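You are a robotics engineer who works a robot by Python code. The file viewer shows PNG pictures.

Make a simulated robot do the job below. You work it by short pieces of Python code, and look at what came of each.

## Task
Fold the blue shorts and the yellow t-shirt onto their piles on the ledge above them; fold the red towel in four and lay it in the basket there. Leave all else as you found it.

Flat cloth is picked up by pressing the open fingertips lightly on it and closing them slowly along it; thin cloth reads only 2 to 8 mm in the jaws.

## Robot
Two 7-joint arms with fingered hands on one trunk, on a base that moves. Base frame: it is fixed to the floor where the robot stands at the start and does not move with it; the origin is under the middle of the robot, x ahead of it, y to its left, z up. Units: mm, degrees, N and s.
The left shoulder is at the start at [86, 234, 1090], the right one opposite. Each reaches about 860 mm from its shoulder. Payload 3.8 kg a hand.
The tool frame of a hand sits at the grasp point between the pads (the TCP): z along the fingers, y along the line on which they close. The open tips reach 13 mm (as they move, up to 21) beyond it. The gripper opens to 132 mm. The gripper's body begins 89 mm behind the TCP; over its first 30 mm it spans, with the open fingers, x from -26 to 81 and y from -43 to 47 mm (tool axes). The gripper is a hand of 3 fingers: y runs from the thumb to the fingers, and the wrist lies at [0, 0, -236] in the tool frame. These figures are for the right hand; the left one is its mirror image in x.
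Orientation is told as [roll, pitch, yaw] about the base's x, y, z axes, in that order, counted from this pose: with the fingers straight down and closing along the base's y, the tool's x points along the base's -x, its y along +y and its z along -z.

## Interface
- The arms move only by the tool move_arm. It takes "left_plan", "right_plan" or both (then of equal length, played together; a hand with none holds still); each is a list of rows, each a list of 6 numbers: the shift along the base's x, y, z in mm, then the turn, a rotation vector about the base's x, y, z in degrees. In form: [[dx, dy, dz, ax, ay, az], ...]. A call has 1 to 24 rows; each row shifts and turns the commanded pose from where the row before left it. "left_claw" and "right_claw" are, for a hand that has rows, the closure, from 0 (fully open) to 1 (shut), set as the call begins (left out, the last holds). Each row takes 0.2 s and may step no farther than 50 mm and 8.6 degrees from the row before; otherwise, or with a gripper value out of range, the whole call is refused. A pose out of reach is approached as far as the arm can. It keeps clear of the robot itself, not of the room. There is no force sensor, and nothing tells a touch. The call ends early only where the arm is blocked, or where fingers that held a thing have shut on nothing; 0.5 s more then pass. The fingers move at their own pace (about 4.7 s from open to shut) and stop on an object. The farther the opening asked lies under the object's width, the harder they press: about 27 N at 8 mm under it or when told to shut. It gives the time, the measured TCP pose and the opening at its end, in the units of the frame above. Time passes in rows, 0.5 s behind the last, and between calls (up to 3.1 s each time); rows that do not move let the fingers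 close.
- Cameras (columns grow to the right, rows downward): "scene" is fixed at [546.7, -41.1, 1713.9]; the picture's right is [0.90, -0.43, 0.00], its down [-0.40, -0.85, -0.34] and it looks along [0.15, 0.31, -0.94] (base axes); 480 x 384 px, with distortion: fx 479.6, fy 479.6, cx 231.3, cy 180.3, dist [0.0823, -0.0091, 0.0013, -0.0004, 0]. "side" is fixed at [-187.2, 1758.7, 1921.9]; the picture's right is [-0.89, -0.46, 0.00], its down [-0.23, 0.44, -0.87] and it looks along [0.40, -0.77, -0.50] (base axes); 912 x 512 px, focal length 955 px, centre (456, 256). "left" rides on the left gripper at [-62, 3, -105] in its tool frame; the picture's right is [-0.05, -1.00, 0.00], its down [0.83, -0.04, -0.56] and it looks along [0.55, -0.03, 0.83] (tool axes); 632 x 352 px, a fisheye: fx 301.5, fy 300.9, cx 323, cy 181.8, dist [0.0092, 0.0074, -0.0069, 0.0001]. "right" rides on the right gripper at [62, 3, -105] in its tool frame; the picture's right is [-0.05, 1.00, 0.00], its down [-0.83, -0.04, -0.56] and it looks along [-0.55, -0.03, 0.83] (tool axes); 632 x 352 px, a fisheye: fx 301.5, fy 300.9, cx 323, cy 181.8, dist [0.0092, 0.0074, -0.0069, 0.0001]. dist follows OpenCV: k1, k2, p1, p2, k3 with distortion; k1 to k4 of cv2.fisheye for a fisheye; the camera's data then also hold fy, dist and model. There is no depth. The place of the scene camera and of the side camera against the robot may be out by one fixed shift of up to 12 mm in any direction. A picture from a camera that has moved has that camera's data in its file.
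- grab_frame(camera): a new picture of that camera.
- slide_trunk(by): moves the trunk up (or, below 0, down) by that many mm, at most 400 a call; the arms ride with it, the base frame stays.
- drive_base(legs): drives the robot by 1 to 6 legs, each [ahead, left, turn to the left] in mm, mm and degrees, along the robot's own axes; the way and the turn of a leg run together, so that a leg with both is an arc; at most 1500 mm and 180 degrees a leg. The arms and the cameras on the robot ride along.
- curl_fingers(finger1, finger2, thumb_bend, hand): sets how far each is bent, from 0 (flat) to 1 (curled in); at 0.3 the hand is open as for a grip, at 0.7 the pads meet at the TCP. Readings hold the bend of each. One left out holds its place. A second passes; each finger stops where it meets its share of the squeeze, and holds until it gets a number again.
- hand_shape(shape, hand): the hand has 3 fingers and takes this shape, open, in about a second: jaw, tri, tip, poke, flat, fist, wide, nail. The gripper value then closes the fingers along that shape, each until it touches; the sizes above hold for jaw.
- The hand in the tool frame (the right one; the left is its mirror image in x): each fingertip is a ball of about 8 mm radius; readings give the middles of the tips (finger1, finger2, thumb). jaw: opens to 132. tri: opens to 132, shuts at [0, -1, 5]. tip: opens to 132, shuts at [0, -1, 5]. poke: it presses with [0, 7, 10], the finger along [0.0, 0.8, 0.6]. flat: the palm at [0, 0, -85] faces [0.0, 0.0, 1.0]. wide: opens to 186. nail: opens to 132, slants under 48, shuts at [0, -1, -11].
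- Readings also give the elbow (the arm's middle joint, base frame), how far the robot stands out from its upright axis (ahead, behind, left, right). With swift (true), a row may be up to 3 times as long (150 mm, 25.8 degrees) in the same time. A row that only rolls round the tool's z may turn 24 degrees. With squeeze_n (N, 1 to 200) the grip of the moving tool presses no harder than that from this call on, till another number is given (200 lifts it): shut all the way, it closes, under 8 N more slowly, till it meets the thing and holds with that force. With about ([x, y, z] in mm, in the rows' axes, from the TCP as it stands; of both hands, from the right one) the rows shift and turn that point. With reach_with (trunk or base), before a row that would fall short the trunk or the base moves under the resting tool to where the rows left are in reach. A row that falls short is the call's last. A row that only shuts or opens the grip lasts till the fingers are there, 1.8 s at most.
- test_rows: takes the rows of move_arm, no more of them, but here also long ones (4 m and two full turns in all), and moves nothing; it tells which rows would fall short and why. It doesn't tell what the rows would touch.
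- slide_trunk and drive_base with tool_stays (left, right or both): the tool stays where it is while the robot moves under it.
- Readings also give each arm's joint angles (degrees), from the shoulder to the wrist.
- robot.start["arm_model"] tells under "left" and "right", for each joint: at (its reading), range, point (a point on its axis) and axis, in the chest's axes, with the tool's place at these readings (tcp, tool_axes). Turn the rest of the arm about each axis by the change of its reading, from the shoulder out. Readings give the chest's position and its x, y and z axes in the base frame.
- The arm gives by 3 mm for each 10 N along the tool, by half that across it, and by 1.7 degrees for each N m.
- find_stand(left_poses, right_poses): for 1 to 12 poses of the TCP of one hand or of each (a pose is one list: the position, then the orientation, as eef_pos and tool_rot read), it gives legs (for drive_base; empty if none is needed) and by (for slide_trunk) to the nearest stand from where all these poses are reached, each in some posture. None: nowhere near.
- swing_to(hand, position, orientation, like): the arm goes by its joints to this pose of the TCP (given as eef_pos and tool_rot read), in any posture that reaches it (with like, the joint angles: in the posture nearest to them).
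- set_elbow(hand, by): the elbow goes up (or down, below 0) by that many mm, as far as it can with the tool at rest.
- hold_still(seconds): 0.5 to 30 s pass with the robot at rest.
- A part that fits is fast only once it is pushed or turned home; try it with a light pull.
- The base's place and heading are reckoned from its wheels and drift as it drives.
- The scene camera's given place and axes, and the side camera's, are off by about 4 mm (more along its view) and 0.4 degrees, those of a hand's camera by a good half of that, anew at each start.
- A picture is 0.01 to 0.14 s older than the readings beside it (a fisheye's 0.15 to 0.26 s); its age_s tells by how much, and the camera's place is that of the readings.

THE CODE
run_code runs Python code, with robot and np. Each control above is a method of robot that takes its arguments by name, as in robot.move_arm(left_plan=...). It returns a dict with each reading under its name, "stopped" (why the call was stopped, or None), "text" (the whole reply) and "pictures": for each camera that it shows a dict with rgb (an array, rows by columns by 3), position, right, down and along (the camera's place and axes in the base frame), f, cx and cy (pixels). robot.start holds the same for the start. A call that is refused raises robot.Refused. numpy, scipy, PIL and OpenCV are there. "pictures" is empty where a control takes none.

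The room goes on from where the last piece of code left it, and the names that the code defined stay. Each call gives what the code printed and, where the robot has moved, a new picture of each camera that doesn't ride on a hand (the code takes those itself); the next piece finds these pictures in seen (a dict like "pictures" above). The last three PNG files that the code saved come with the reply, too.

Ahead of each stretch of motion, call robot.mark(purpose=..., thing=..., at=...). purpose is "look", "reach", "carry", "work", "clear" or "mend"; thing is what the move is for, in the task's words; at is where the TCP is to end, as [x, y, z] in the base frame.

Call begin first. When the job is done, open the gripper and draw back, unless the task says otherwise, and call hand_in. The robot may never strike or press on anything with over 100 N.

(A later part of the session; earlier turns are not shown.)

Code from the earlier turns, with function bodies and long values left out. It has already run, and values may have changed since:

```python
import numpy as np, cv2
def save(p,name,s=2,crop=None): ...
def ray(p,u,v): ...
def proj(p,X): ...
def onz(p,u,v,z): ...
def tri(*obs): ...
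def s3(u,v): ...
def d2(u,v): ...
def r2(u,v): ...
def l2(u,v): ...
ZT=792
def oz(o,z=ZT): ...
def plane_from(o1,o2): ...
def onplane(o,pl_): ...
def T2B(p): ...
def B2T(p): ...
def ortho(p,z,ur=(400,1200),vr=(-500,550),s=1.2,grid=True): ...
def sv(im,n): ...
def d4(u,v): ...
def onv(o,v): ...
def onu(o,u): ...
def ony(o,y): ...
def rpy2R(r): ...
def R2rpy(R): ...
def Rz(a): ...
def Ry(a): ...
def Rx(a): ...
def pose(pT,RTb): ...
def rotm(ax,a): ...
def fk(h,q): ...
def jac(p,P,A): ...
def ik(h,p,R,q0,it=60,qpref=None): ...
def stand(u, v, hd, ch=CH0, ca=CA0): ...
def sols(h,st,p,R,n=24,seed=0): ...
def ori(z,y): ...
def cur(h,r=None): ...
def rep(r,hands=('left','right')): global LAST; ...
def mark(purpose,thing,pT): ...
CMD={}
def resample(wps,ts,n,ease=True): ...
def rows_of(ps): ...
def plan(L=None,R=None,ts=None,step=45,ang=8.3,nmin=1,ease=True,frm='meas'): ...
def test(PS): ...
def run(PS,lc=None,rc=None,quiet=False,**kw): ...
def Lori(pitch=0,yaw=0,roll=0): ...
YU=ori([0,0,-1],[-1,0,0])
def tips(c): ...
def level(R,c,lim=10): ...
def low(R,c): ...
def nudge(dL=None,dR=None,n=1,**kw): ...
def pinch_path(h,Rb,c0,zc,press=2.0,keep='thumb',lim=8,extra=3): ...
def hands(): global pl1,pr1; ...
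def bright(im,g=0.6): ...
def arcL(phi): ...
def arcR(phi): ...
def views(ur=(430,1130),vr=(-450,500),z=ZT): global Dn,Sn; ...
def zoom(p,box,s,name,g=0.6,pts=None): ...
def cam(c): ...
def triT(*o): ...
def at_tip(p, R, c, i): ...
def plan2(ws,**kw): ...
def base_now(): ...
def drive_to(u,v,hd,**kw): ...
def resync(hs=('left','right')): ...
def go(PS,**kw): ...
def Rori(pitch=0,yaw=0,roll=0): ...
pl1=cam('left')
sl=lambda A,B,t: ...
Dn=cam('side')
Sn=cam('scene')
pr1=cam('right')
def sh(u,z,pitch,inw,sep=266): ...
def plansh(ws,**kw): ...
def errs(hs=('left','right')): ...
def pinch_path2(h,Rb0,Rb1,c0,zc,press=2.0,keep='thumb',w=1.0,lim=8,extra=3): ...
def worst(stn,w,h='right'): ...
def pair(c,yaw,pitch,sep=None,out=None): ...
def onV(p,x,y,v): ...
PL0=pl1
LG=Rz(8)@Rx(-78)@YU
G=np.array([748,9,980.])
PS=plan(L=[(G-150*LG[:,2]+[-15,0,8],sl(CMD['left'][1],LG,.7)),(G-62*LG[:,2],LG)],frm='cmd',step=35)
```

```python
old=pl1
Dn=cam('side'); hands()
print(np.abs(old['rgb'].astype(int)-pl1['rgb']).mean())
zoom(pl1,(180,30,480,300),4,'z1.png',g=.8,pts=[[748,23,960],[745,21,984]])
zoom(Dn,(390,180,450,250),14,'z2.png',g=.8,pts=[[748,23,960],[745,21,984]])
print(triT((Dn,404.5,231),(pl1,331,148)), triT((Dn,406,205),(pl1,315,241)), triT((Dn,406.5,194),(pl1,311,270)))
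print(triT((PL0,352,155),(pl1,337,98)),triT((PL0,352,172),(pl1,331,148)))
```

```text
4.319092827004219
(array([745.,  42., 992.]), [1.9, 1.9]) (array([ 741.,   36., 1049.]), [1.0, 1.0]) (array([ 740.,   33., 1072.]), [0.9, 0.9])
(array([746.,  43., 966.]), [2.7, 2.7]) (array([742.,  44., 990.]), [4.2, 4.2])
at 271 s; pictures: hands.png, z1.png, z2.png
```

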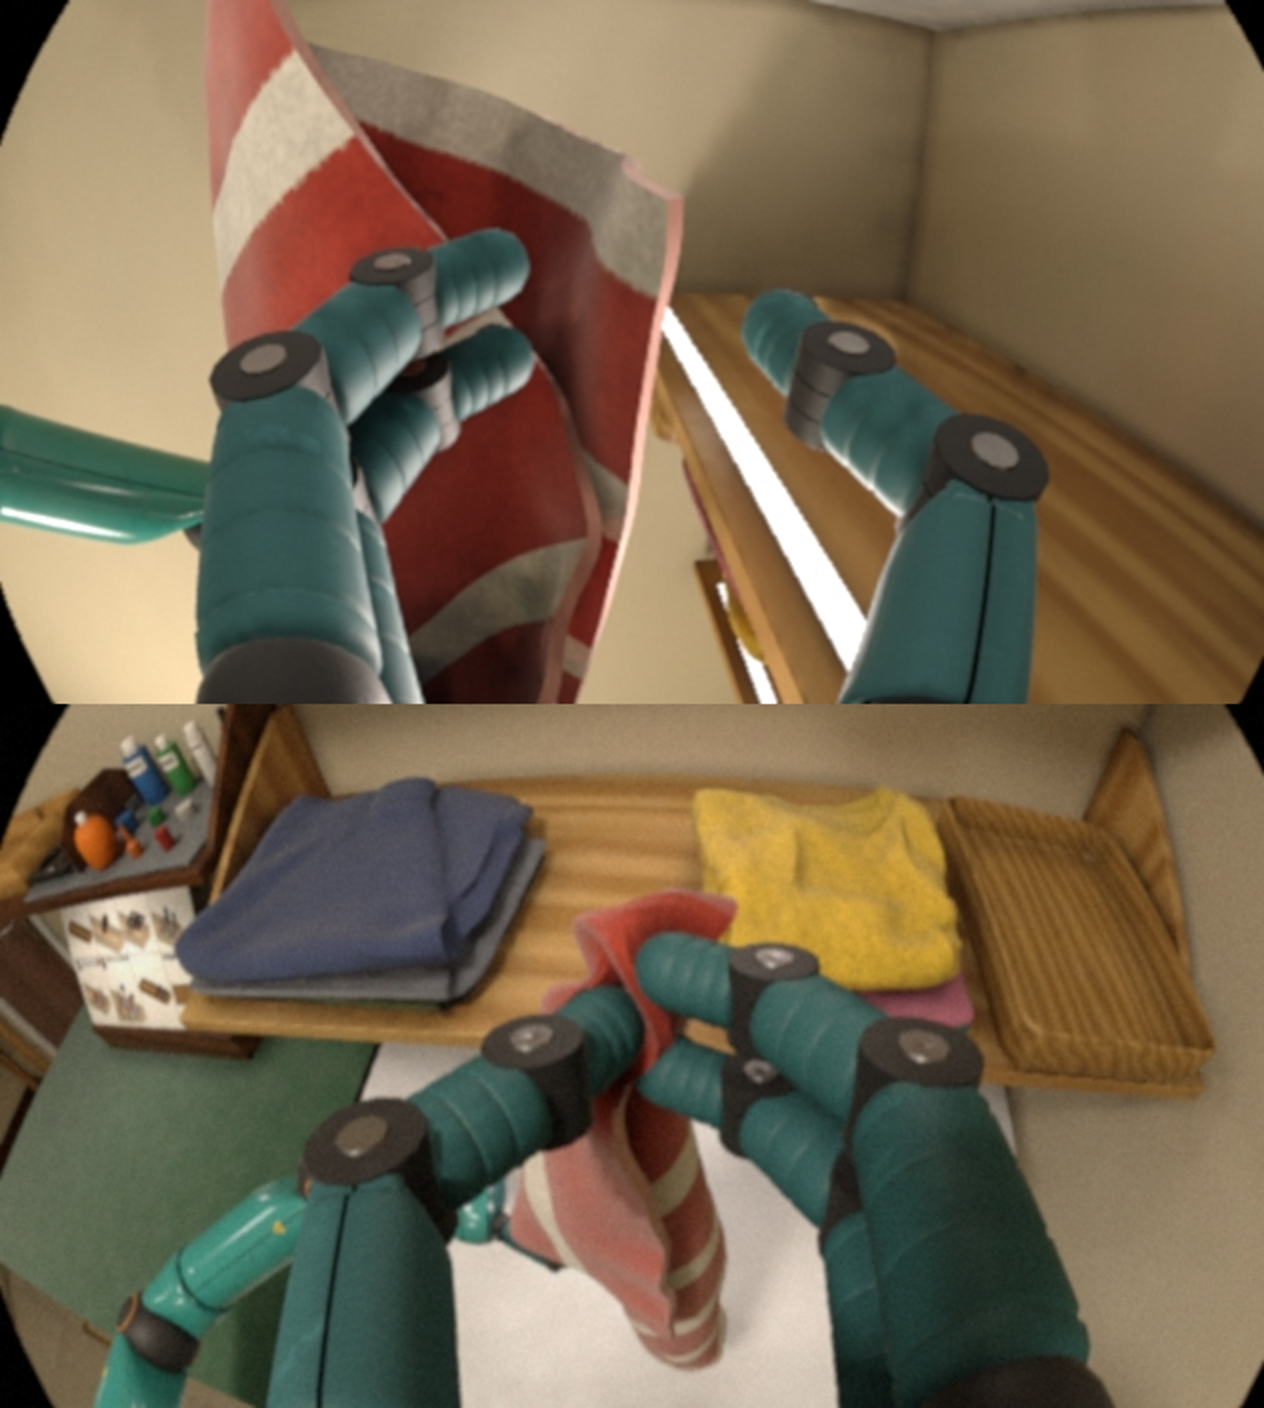

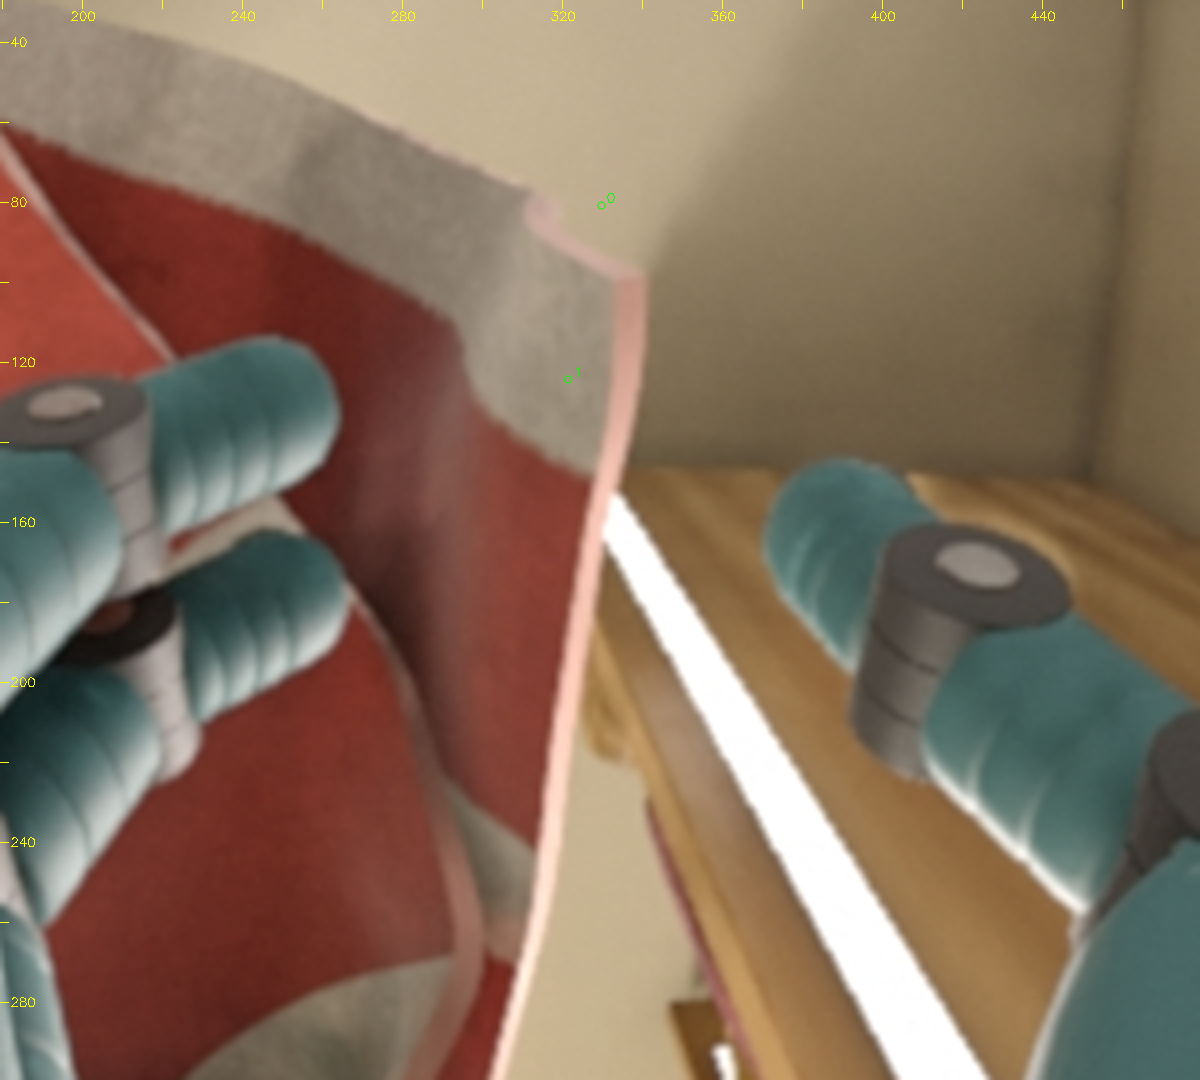

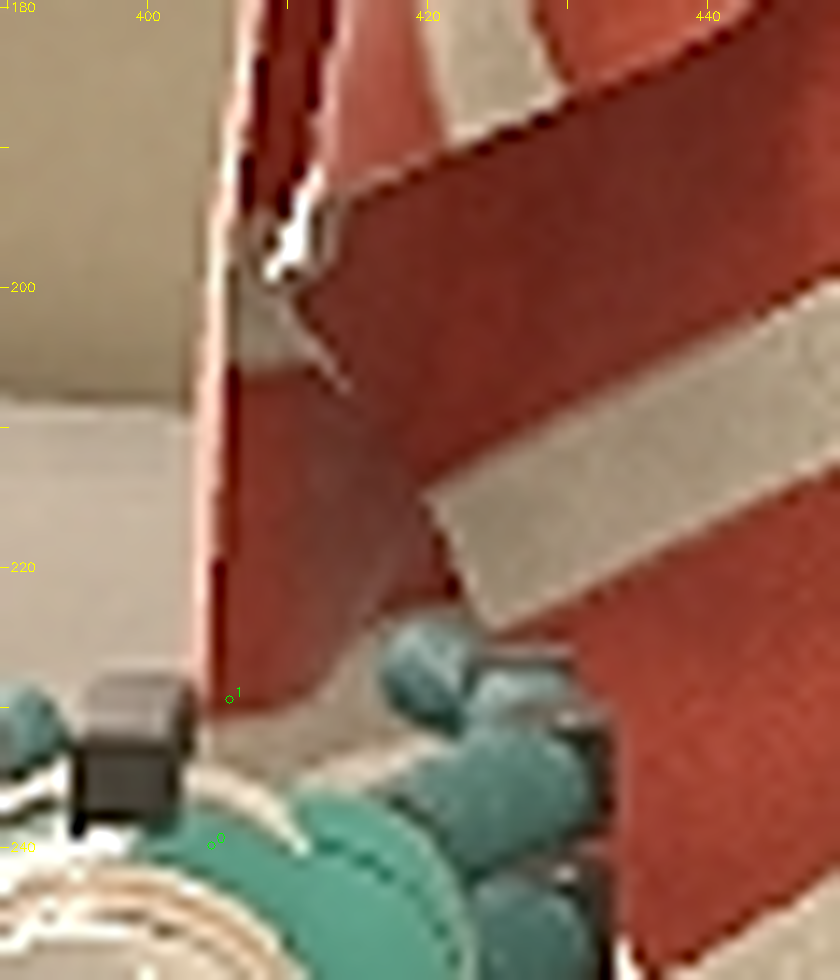

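```python
print('other edge',triT((Dn,420,215),(pl1,250,154)))
LG=Rz(3)@Rx(-80)@YU
PS=plan(L=[((744,28,984),LG)],frm='cmd',step=14)
run(PS,lc=.76,quiet=True)
hands(); a=pl1['rgb'].copy()
r=nudge(dL=(0,0,0),lc=1)
hands(); sv(cv2.resize(np.vstack([a,pl1['rgb']]),None,fx=2,fy=2,interpolation=cv2.INTER_CUBIC),'hands.png')
```

```text
other edge (array([ 711.,    3., 1009.]), [7.5, 7.5])
left cmd [744.  28. 984.] err [ 0.3 -0.7 -0.4] rot [ 0.1 -0.2  0.1] [[-12.1, 7.0, 6.7], [11.7, 6.3, 7.3], [-0.8, -10.1, 4.8]] 0.0
at 275 s; pictures: scene, side, hands.png
```

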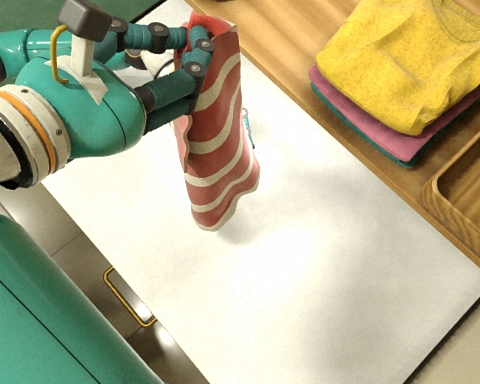

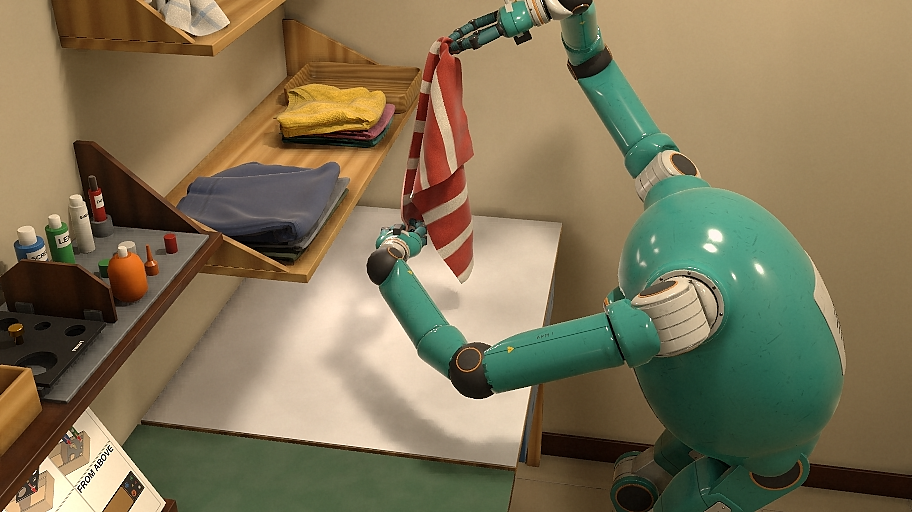

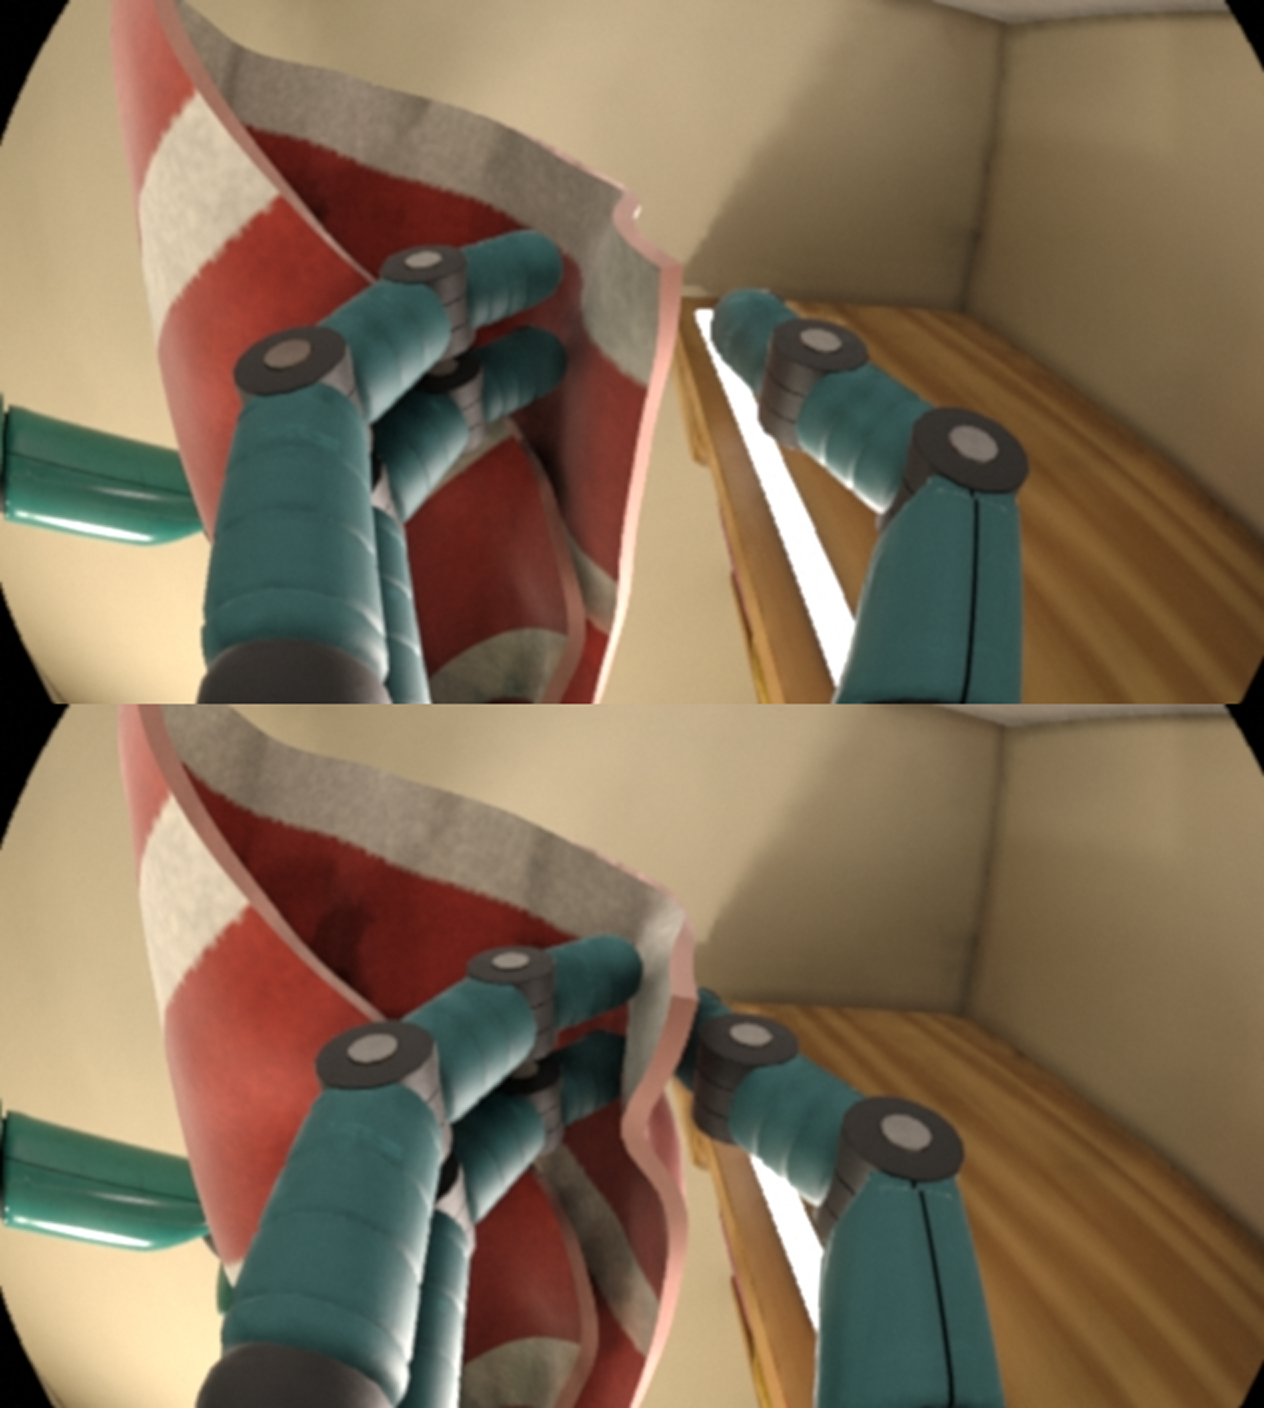

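```python
YI=Rz(180)@YU
VT=150
def tw(u,z,pitch,sep,vc=None,du=0,roll=0):
    vc=VT if vc is None else vc
    return (np.array([u+du,vc+sep/2,z-3]),Ry(-pitch)@Rx(-roll)@YU),(np.array([u-du,vc-sep/2,z+3]),Ry(-pitch)@Rx(roll)@YI)
def plantw(ws,**kw):
    W=[tw(*w) for w in ws]; return plan(L=[w[0] for w in W],R=[w[1] for w in W],frm='cmd',**kw)
mark('work','red towel',(640,150,1130))
(pL,RL),(pR,RR)=tw(640,1135,30,430,roll=8)
L0=CMD['left'][1]; R_0=CMD['right'][1]
PS=plan(L=[((725,150,1015),sl(L0,RL,.3)),((680,290,1075),sl(L0,RL,.7)),(pL,RL)],
        R=[((640,-25,1345),sl(R_0,RR,.3)),((640,-52,1240),sl(R_0,RR,.7)),(pR,RR)],frm='cmd',step=35)
print([int(np.linalg.norm(a[0]-b[0])) for a,b in zip(PS['left'],PS['right'])])
r=go(PS)
views(); hands()
zoom(Dn,(340,60,560,360),4,'z1.png',g=.8)
```

```text
[410, 406, 401, 395, 389, 384, 380, 375, 373, 375, 380, 388, 397, 408, 419, 430]
15 rows: every row is in reach
left T [ 640.4  365.5 1131.3] z [0.5, -0.14, -0.86] y [-0.87, 0.0, -0.5] open 0.0 elbow [ 425.  652. 1210.] q [125, 80, -54, 116, -83, 93, 66]
right T [ 641.1  -66.8 1137. ] z [0.49, 0.14, -0.86] y [0.87, -0.0, 0.5] open 0.0 elbow [ 370. -316. 1202.] q [121, 92, -52, 114, -79, 91, -127]
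t 278.8 base [76.2, 223.5, 17.2] chest [116.3, 233.3, 1079.2]
at 281 s; pictures: scene, side, o1.png, hands.png, z1.png
```

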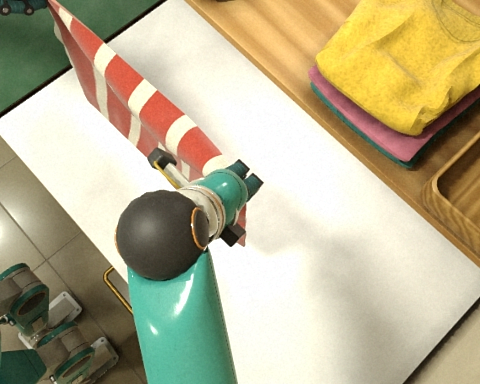

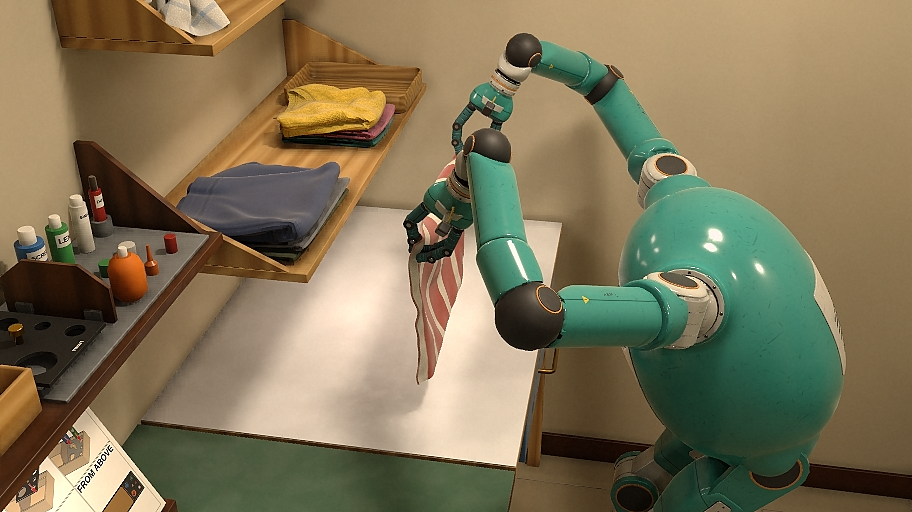

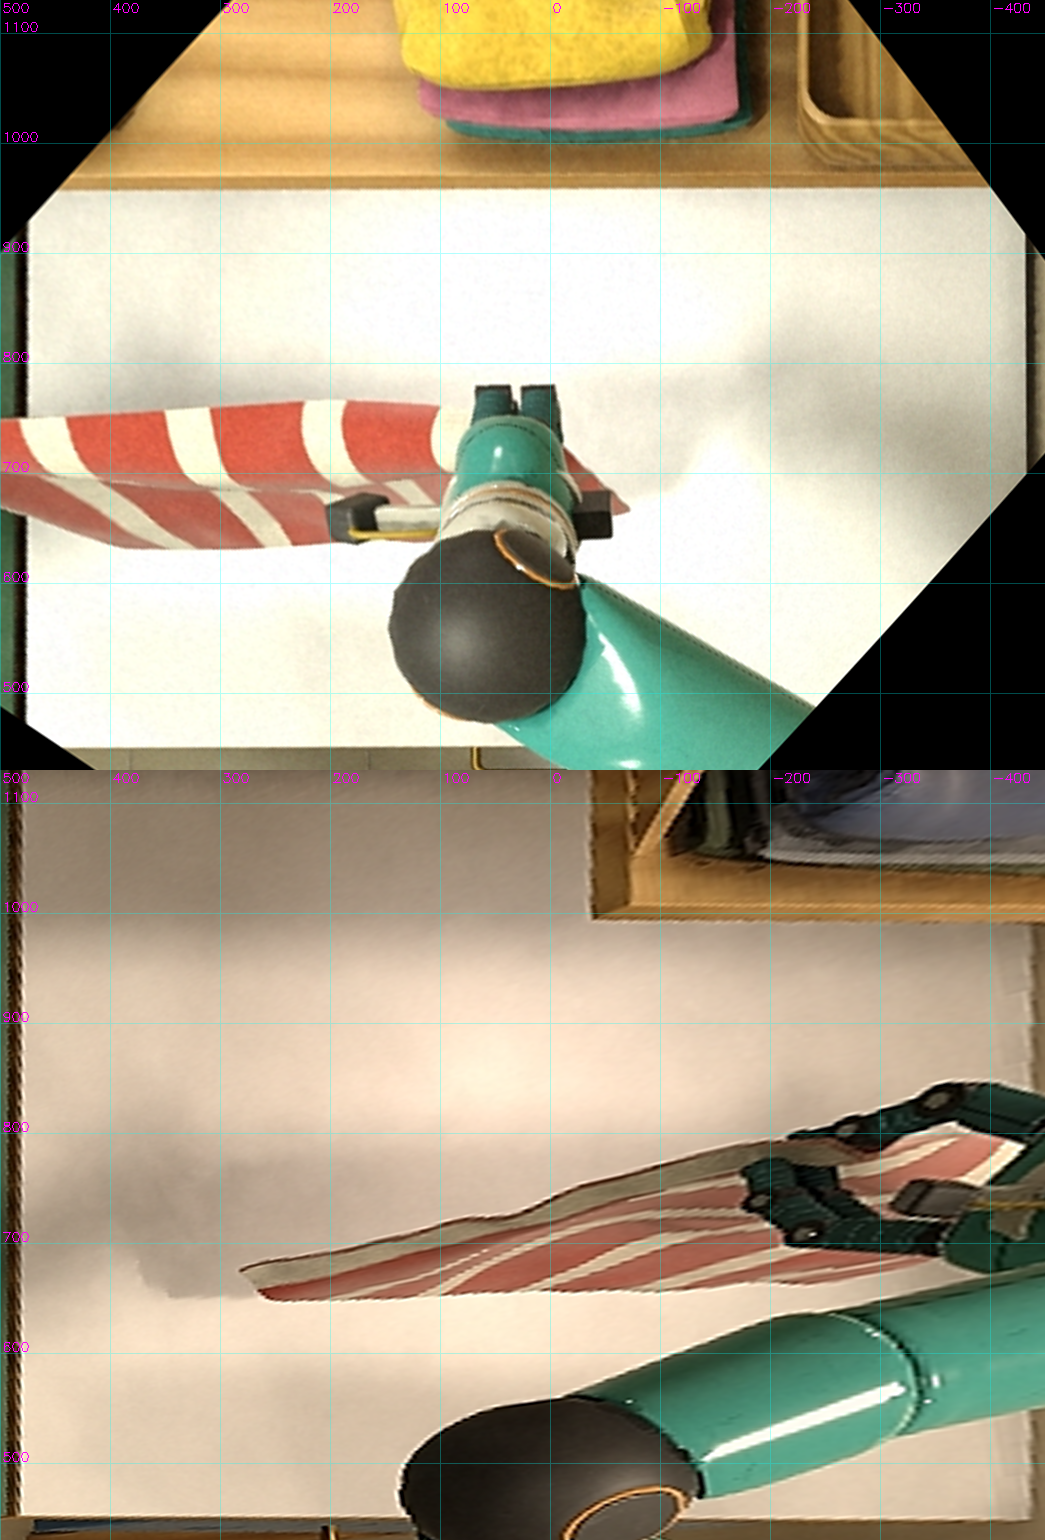

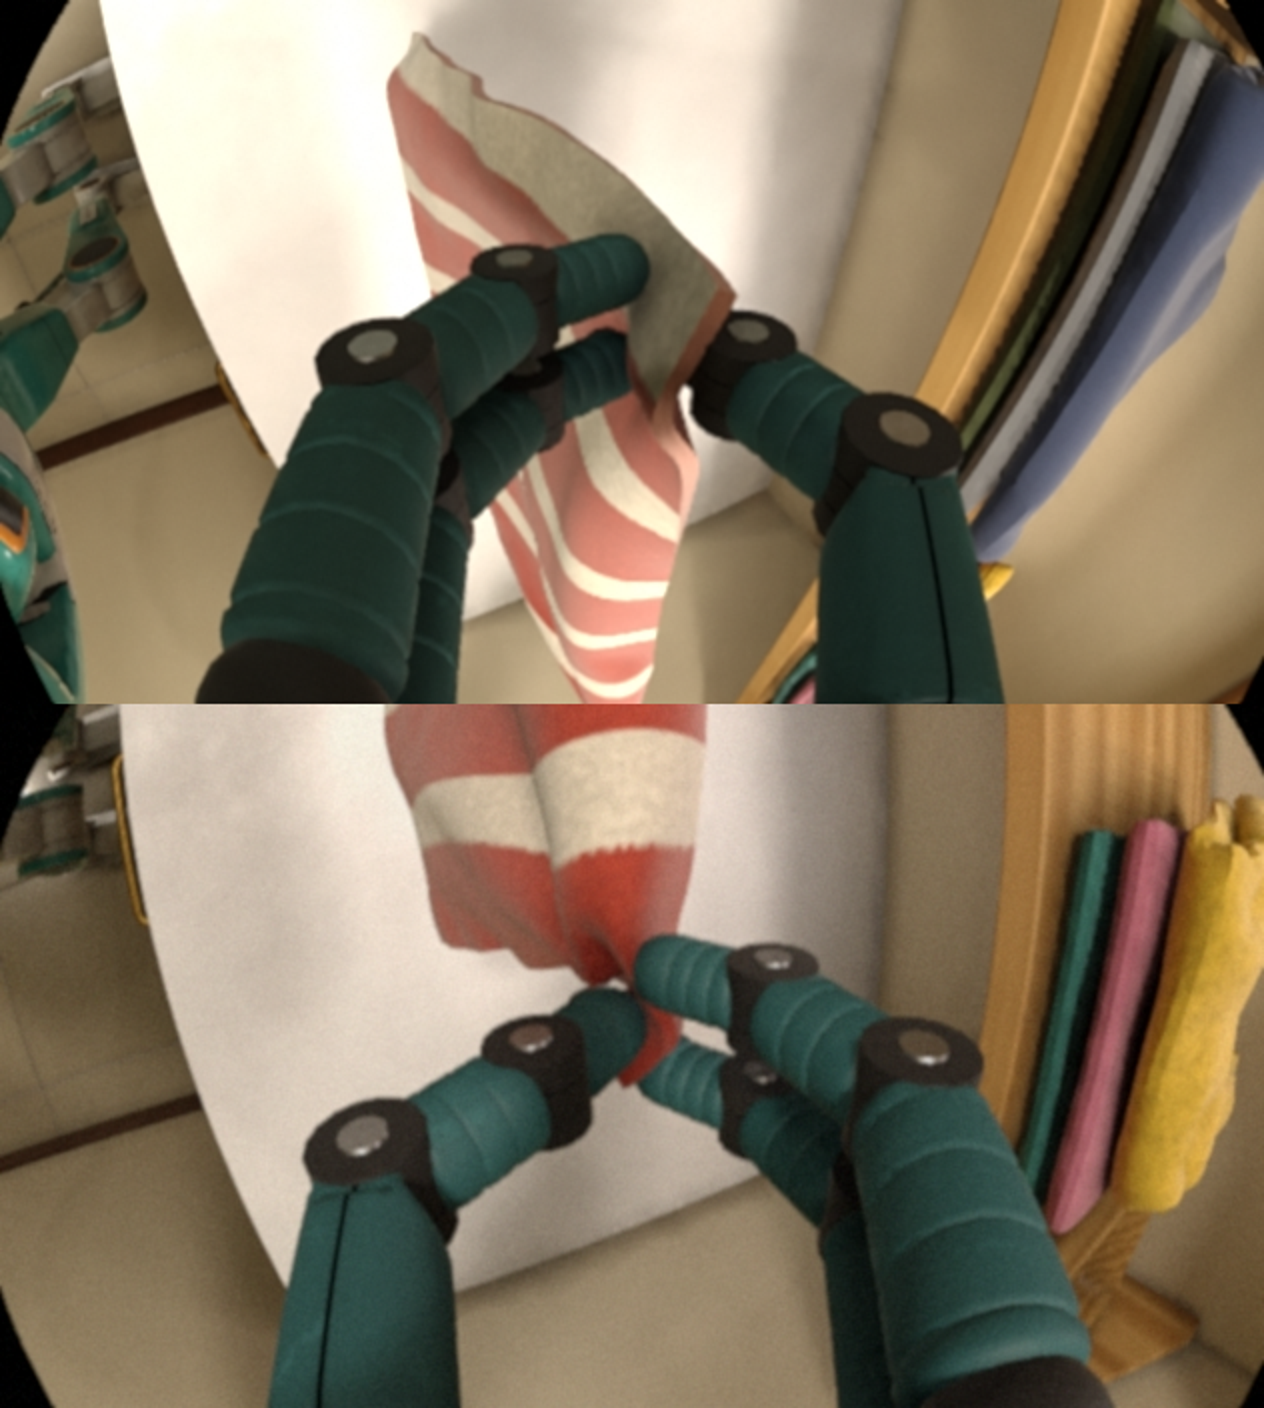

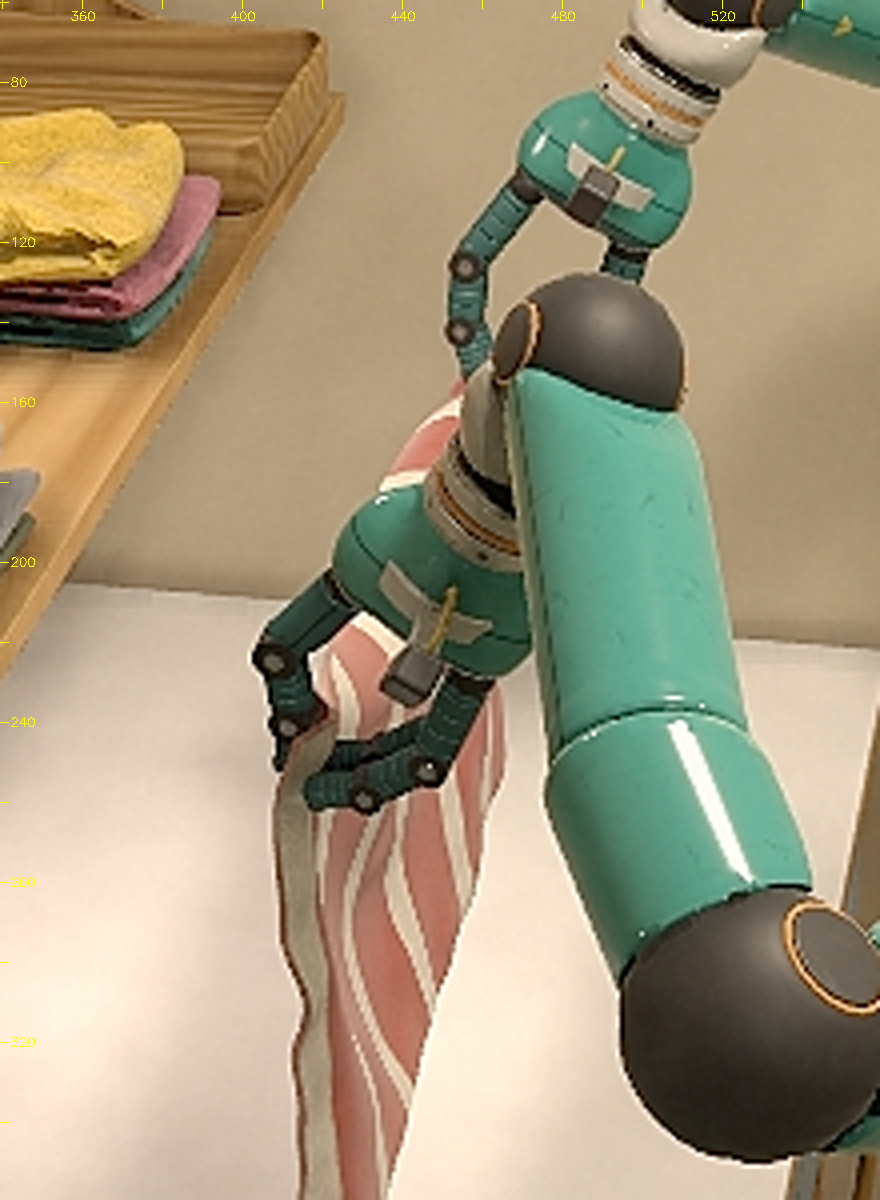

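```python
print('lower left',triT((Dn,417,383),(pl1,209,18)))
print('lower left (scene)',triT((Dn,417,383),(Sn,80,88)))
zoom(Sn,(30,0,270,260),4.5,'z1.png',g=1)
for z in (830,850,870): print(z,B2T(onz(Sn,246,244,z)).round(0))
```

```text
lower left (array([646., 381., 869.]), [0.2, 0.2])
lower left (scene) (array([638., 376., 864.]), [9.3, 9.3])
830 [660. -78. 830.]
850 [657. -81. 850.]
870 [654. -84. 870.]
at 281 s; pictures: z1.png
```

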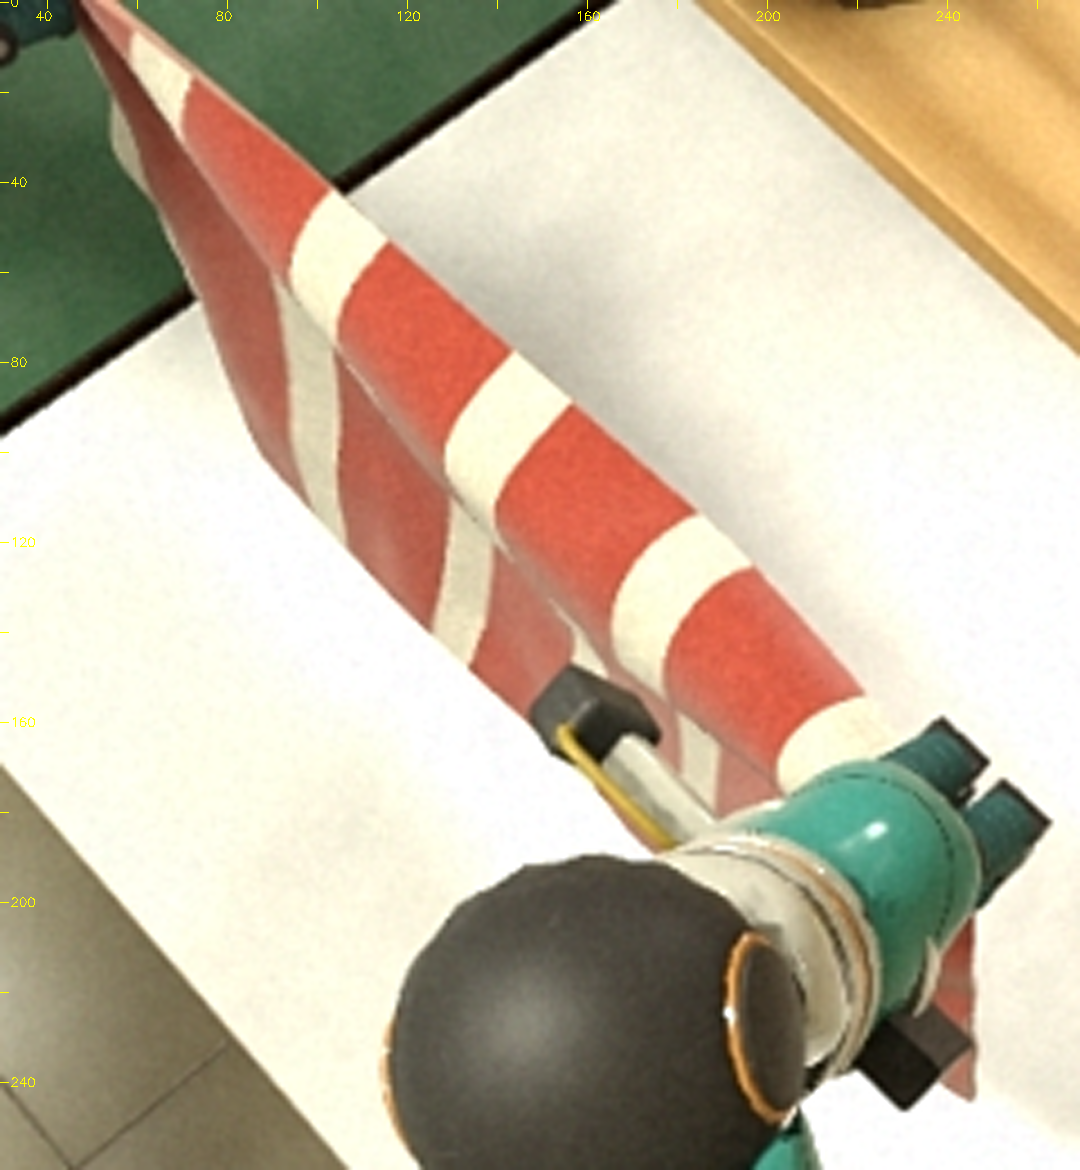

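```python
def tw(u,z,pitch,sep=440,dur=0,dzr=-28,roll=8,vc=None):
    vc=VT if vc is None else vc
    return (np.array([u,vc+sep/2,z]),Ry(-pitch)@Rx(-roll)@YU),(np.array([u+3+dur,vc-sep/2,z+6+dzr]),Ry(-pitch)@Rx(roll)@YI)
PS=plantw([(715,1105,26,438),(748,1066,22),(728,1046,16),(675,1015,8,440,5,-27),(620,970,2,440,8,-27),(578,928,0,440,6,-27)],step=22)
r=go(PS); errs()
views(); hands()
sv(np.vstack([ortho(Sn,ZT+3,(480,850),(-150,450),2),ortho(Dn,ZT+3,(480,850),(-150,450),2)]),'o1.png')
```

```text
24 rows: every row is in reach
left T [578.3 370.2 927.8] z [0.0, -0.14, -0.99] y [-1.0, 0.0, -0.0] open 0.0 elbow [ 437.  665. 1136.] q [103, 78, -62, 121, -76, 86, 67]
right T [587.6 -71.2 906. ] z [0.0, 0.14, -0.99] y [1.0, -0.0, 0.0] open 0.0 elbow [ 385. -325. 1140.] q [97, 89, -62, 118, -76, 83, -127]
t 287.4 base [76.2, 223.5, 17.2] chest [116.3, 233.3, 1079.4]
left err [ 0.3  0.2 -0.2] underside 911.9 [[-12.3, 6.5, 6.2], [11.9, 5.8, 6.3], [-0.8, -10.1, 4.8]] 0.0
right err [ 0.6 -1.2 -1. ] underside 892.7 [[12.6, 3.8, 3.8], [-11.9, 2.6, 3.7], [0.0, -10.6, 4.4]] 0.0
at 288 s; pictures: scene, side, hands.png, o1.png
```

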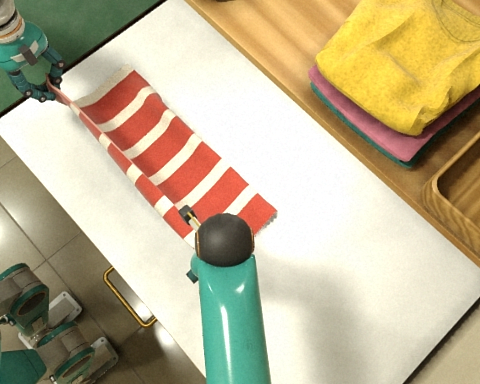

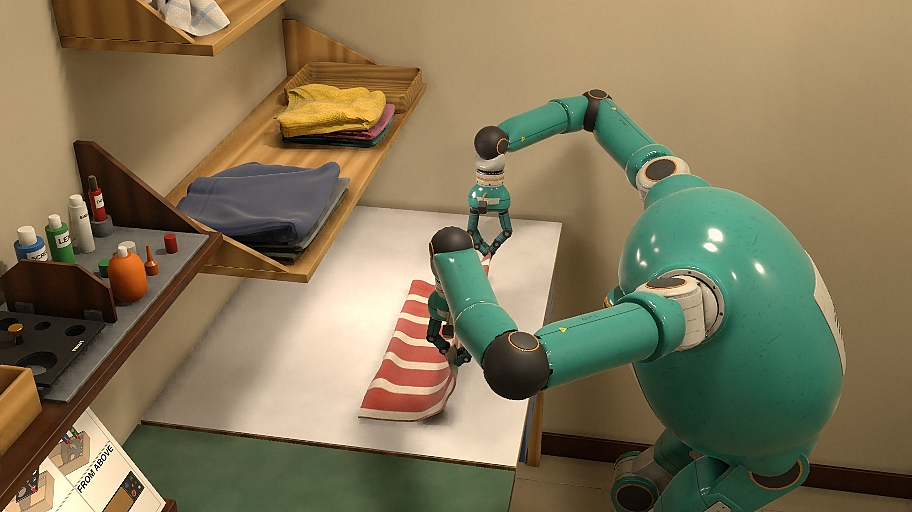

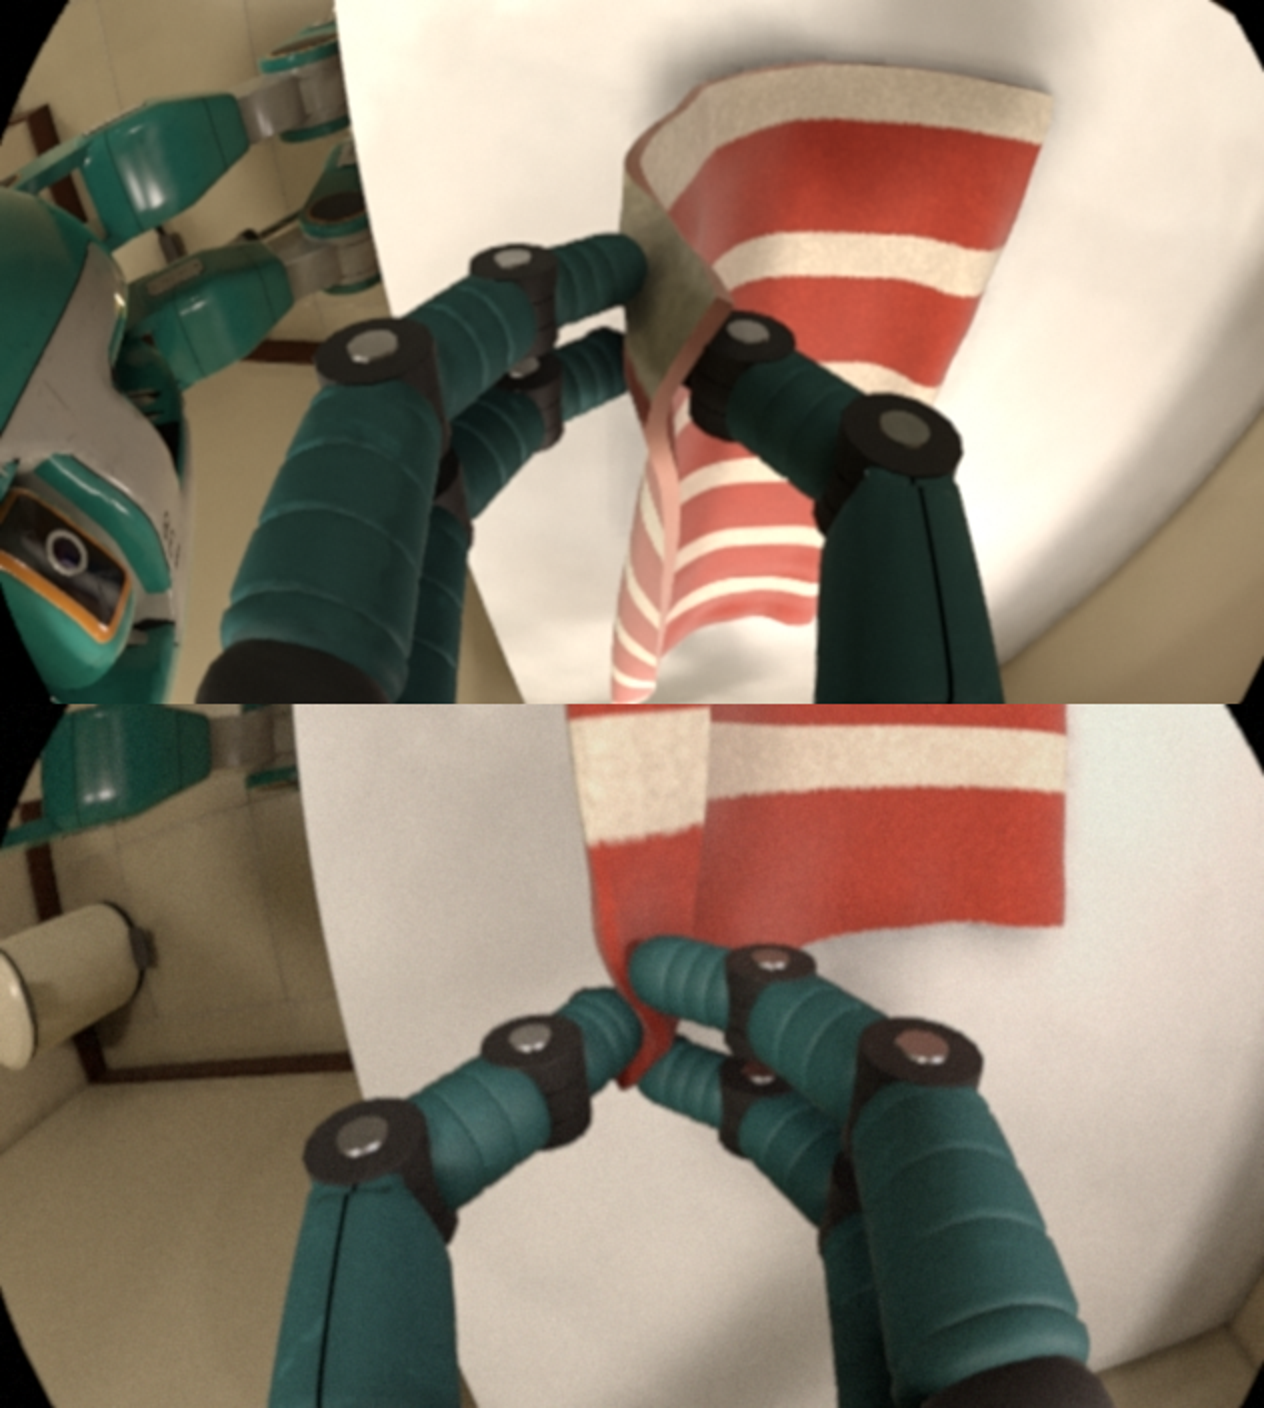

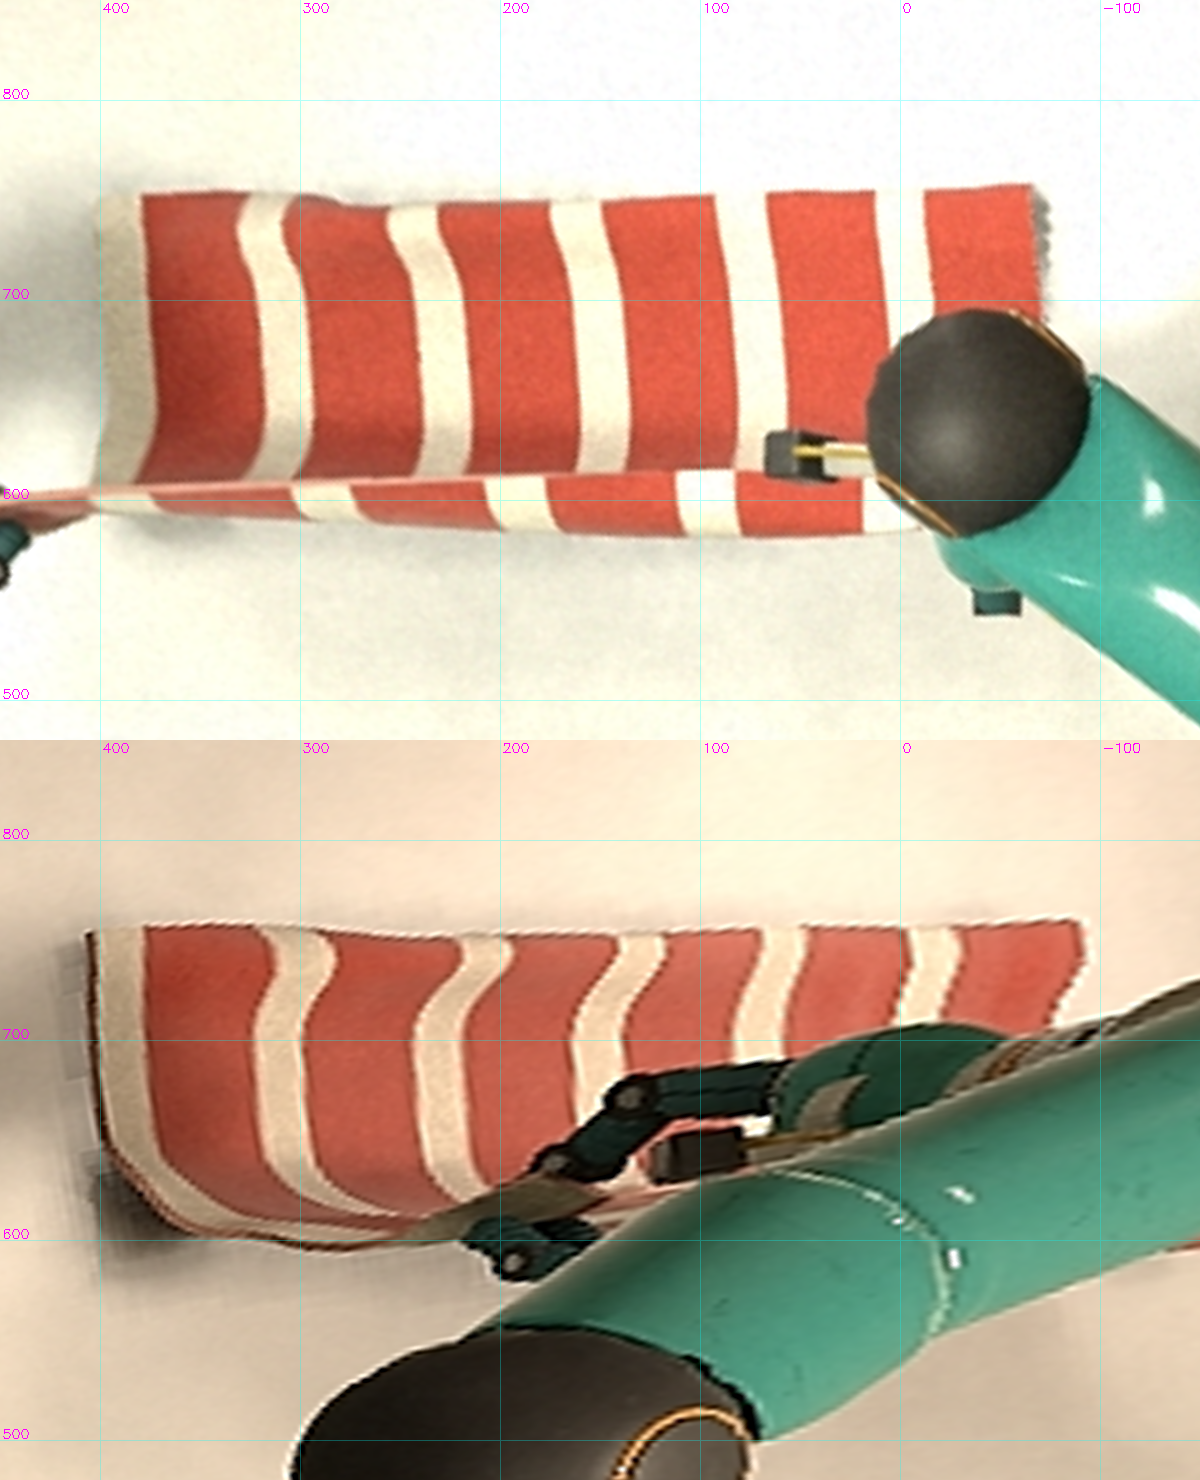

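```python
zoom(pr1,(380,0,600,160),5,'z1.png',g=.9)
zoom(Sn,(180,140,300,250),9,'z2.png',g=1.3)
zoom(Dn,(345,270,465,430),7,'z3.png',g=1)
```

```text
at 288 s; pictures: z1.png, z2.png, z3.png
```

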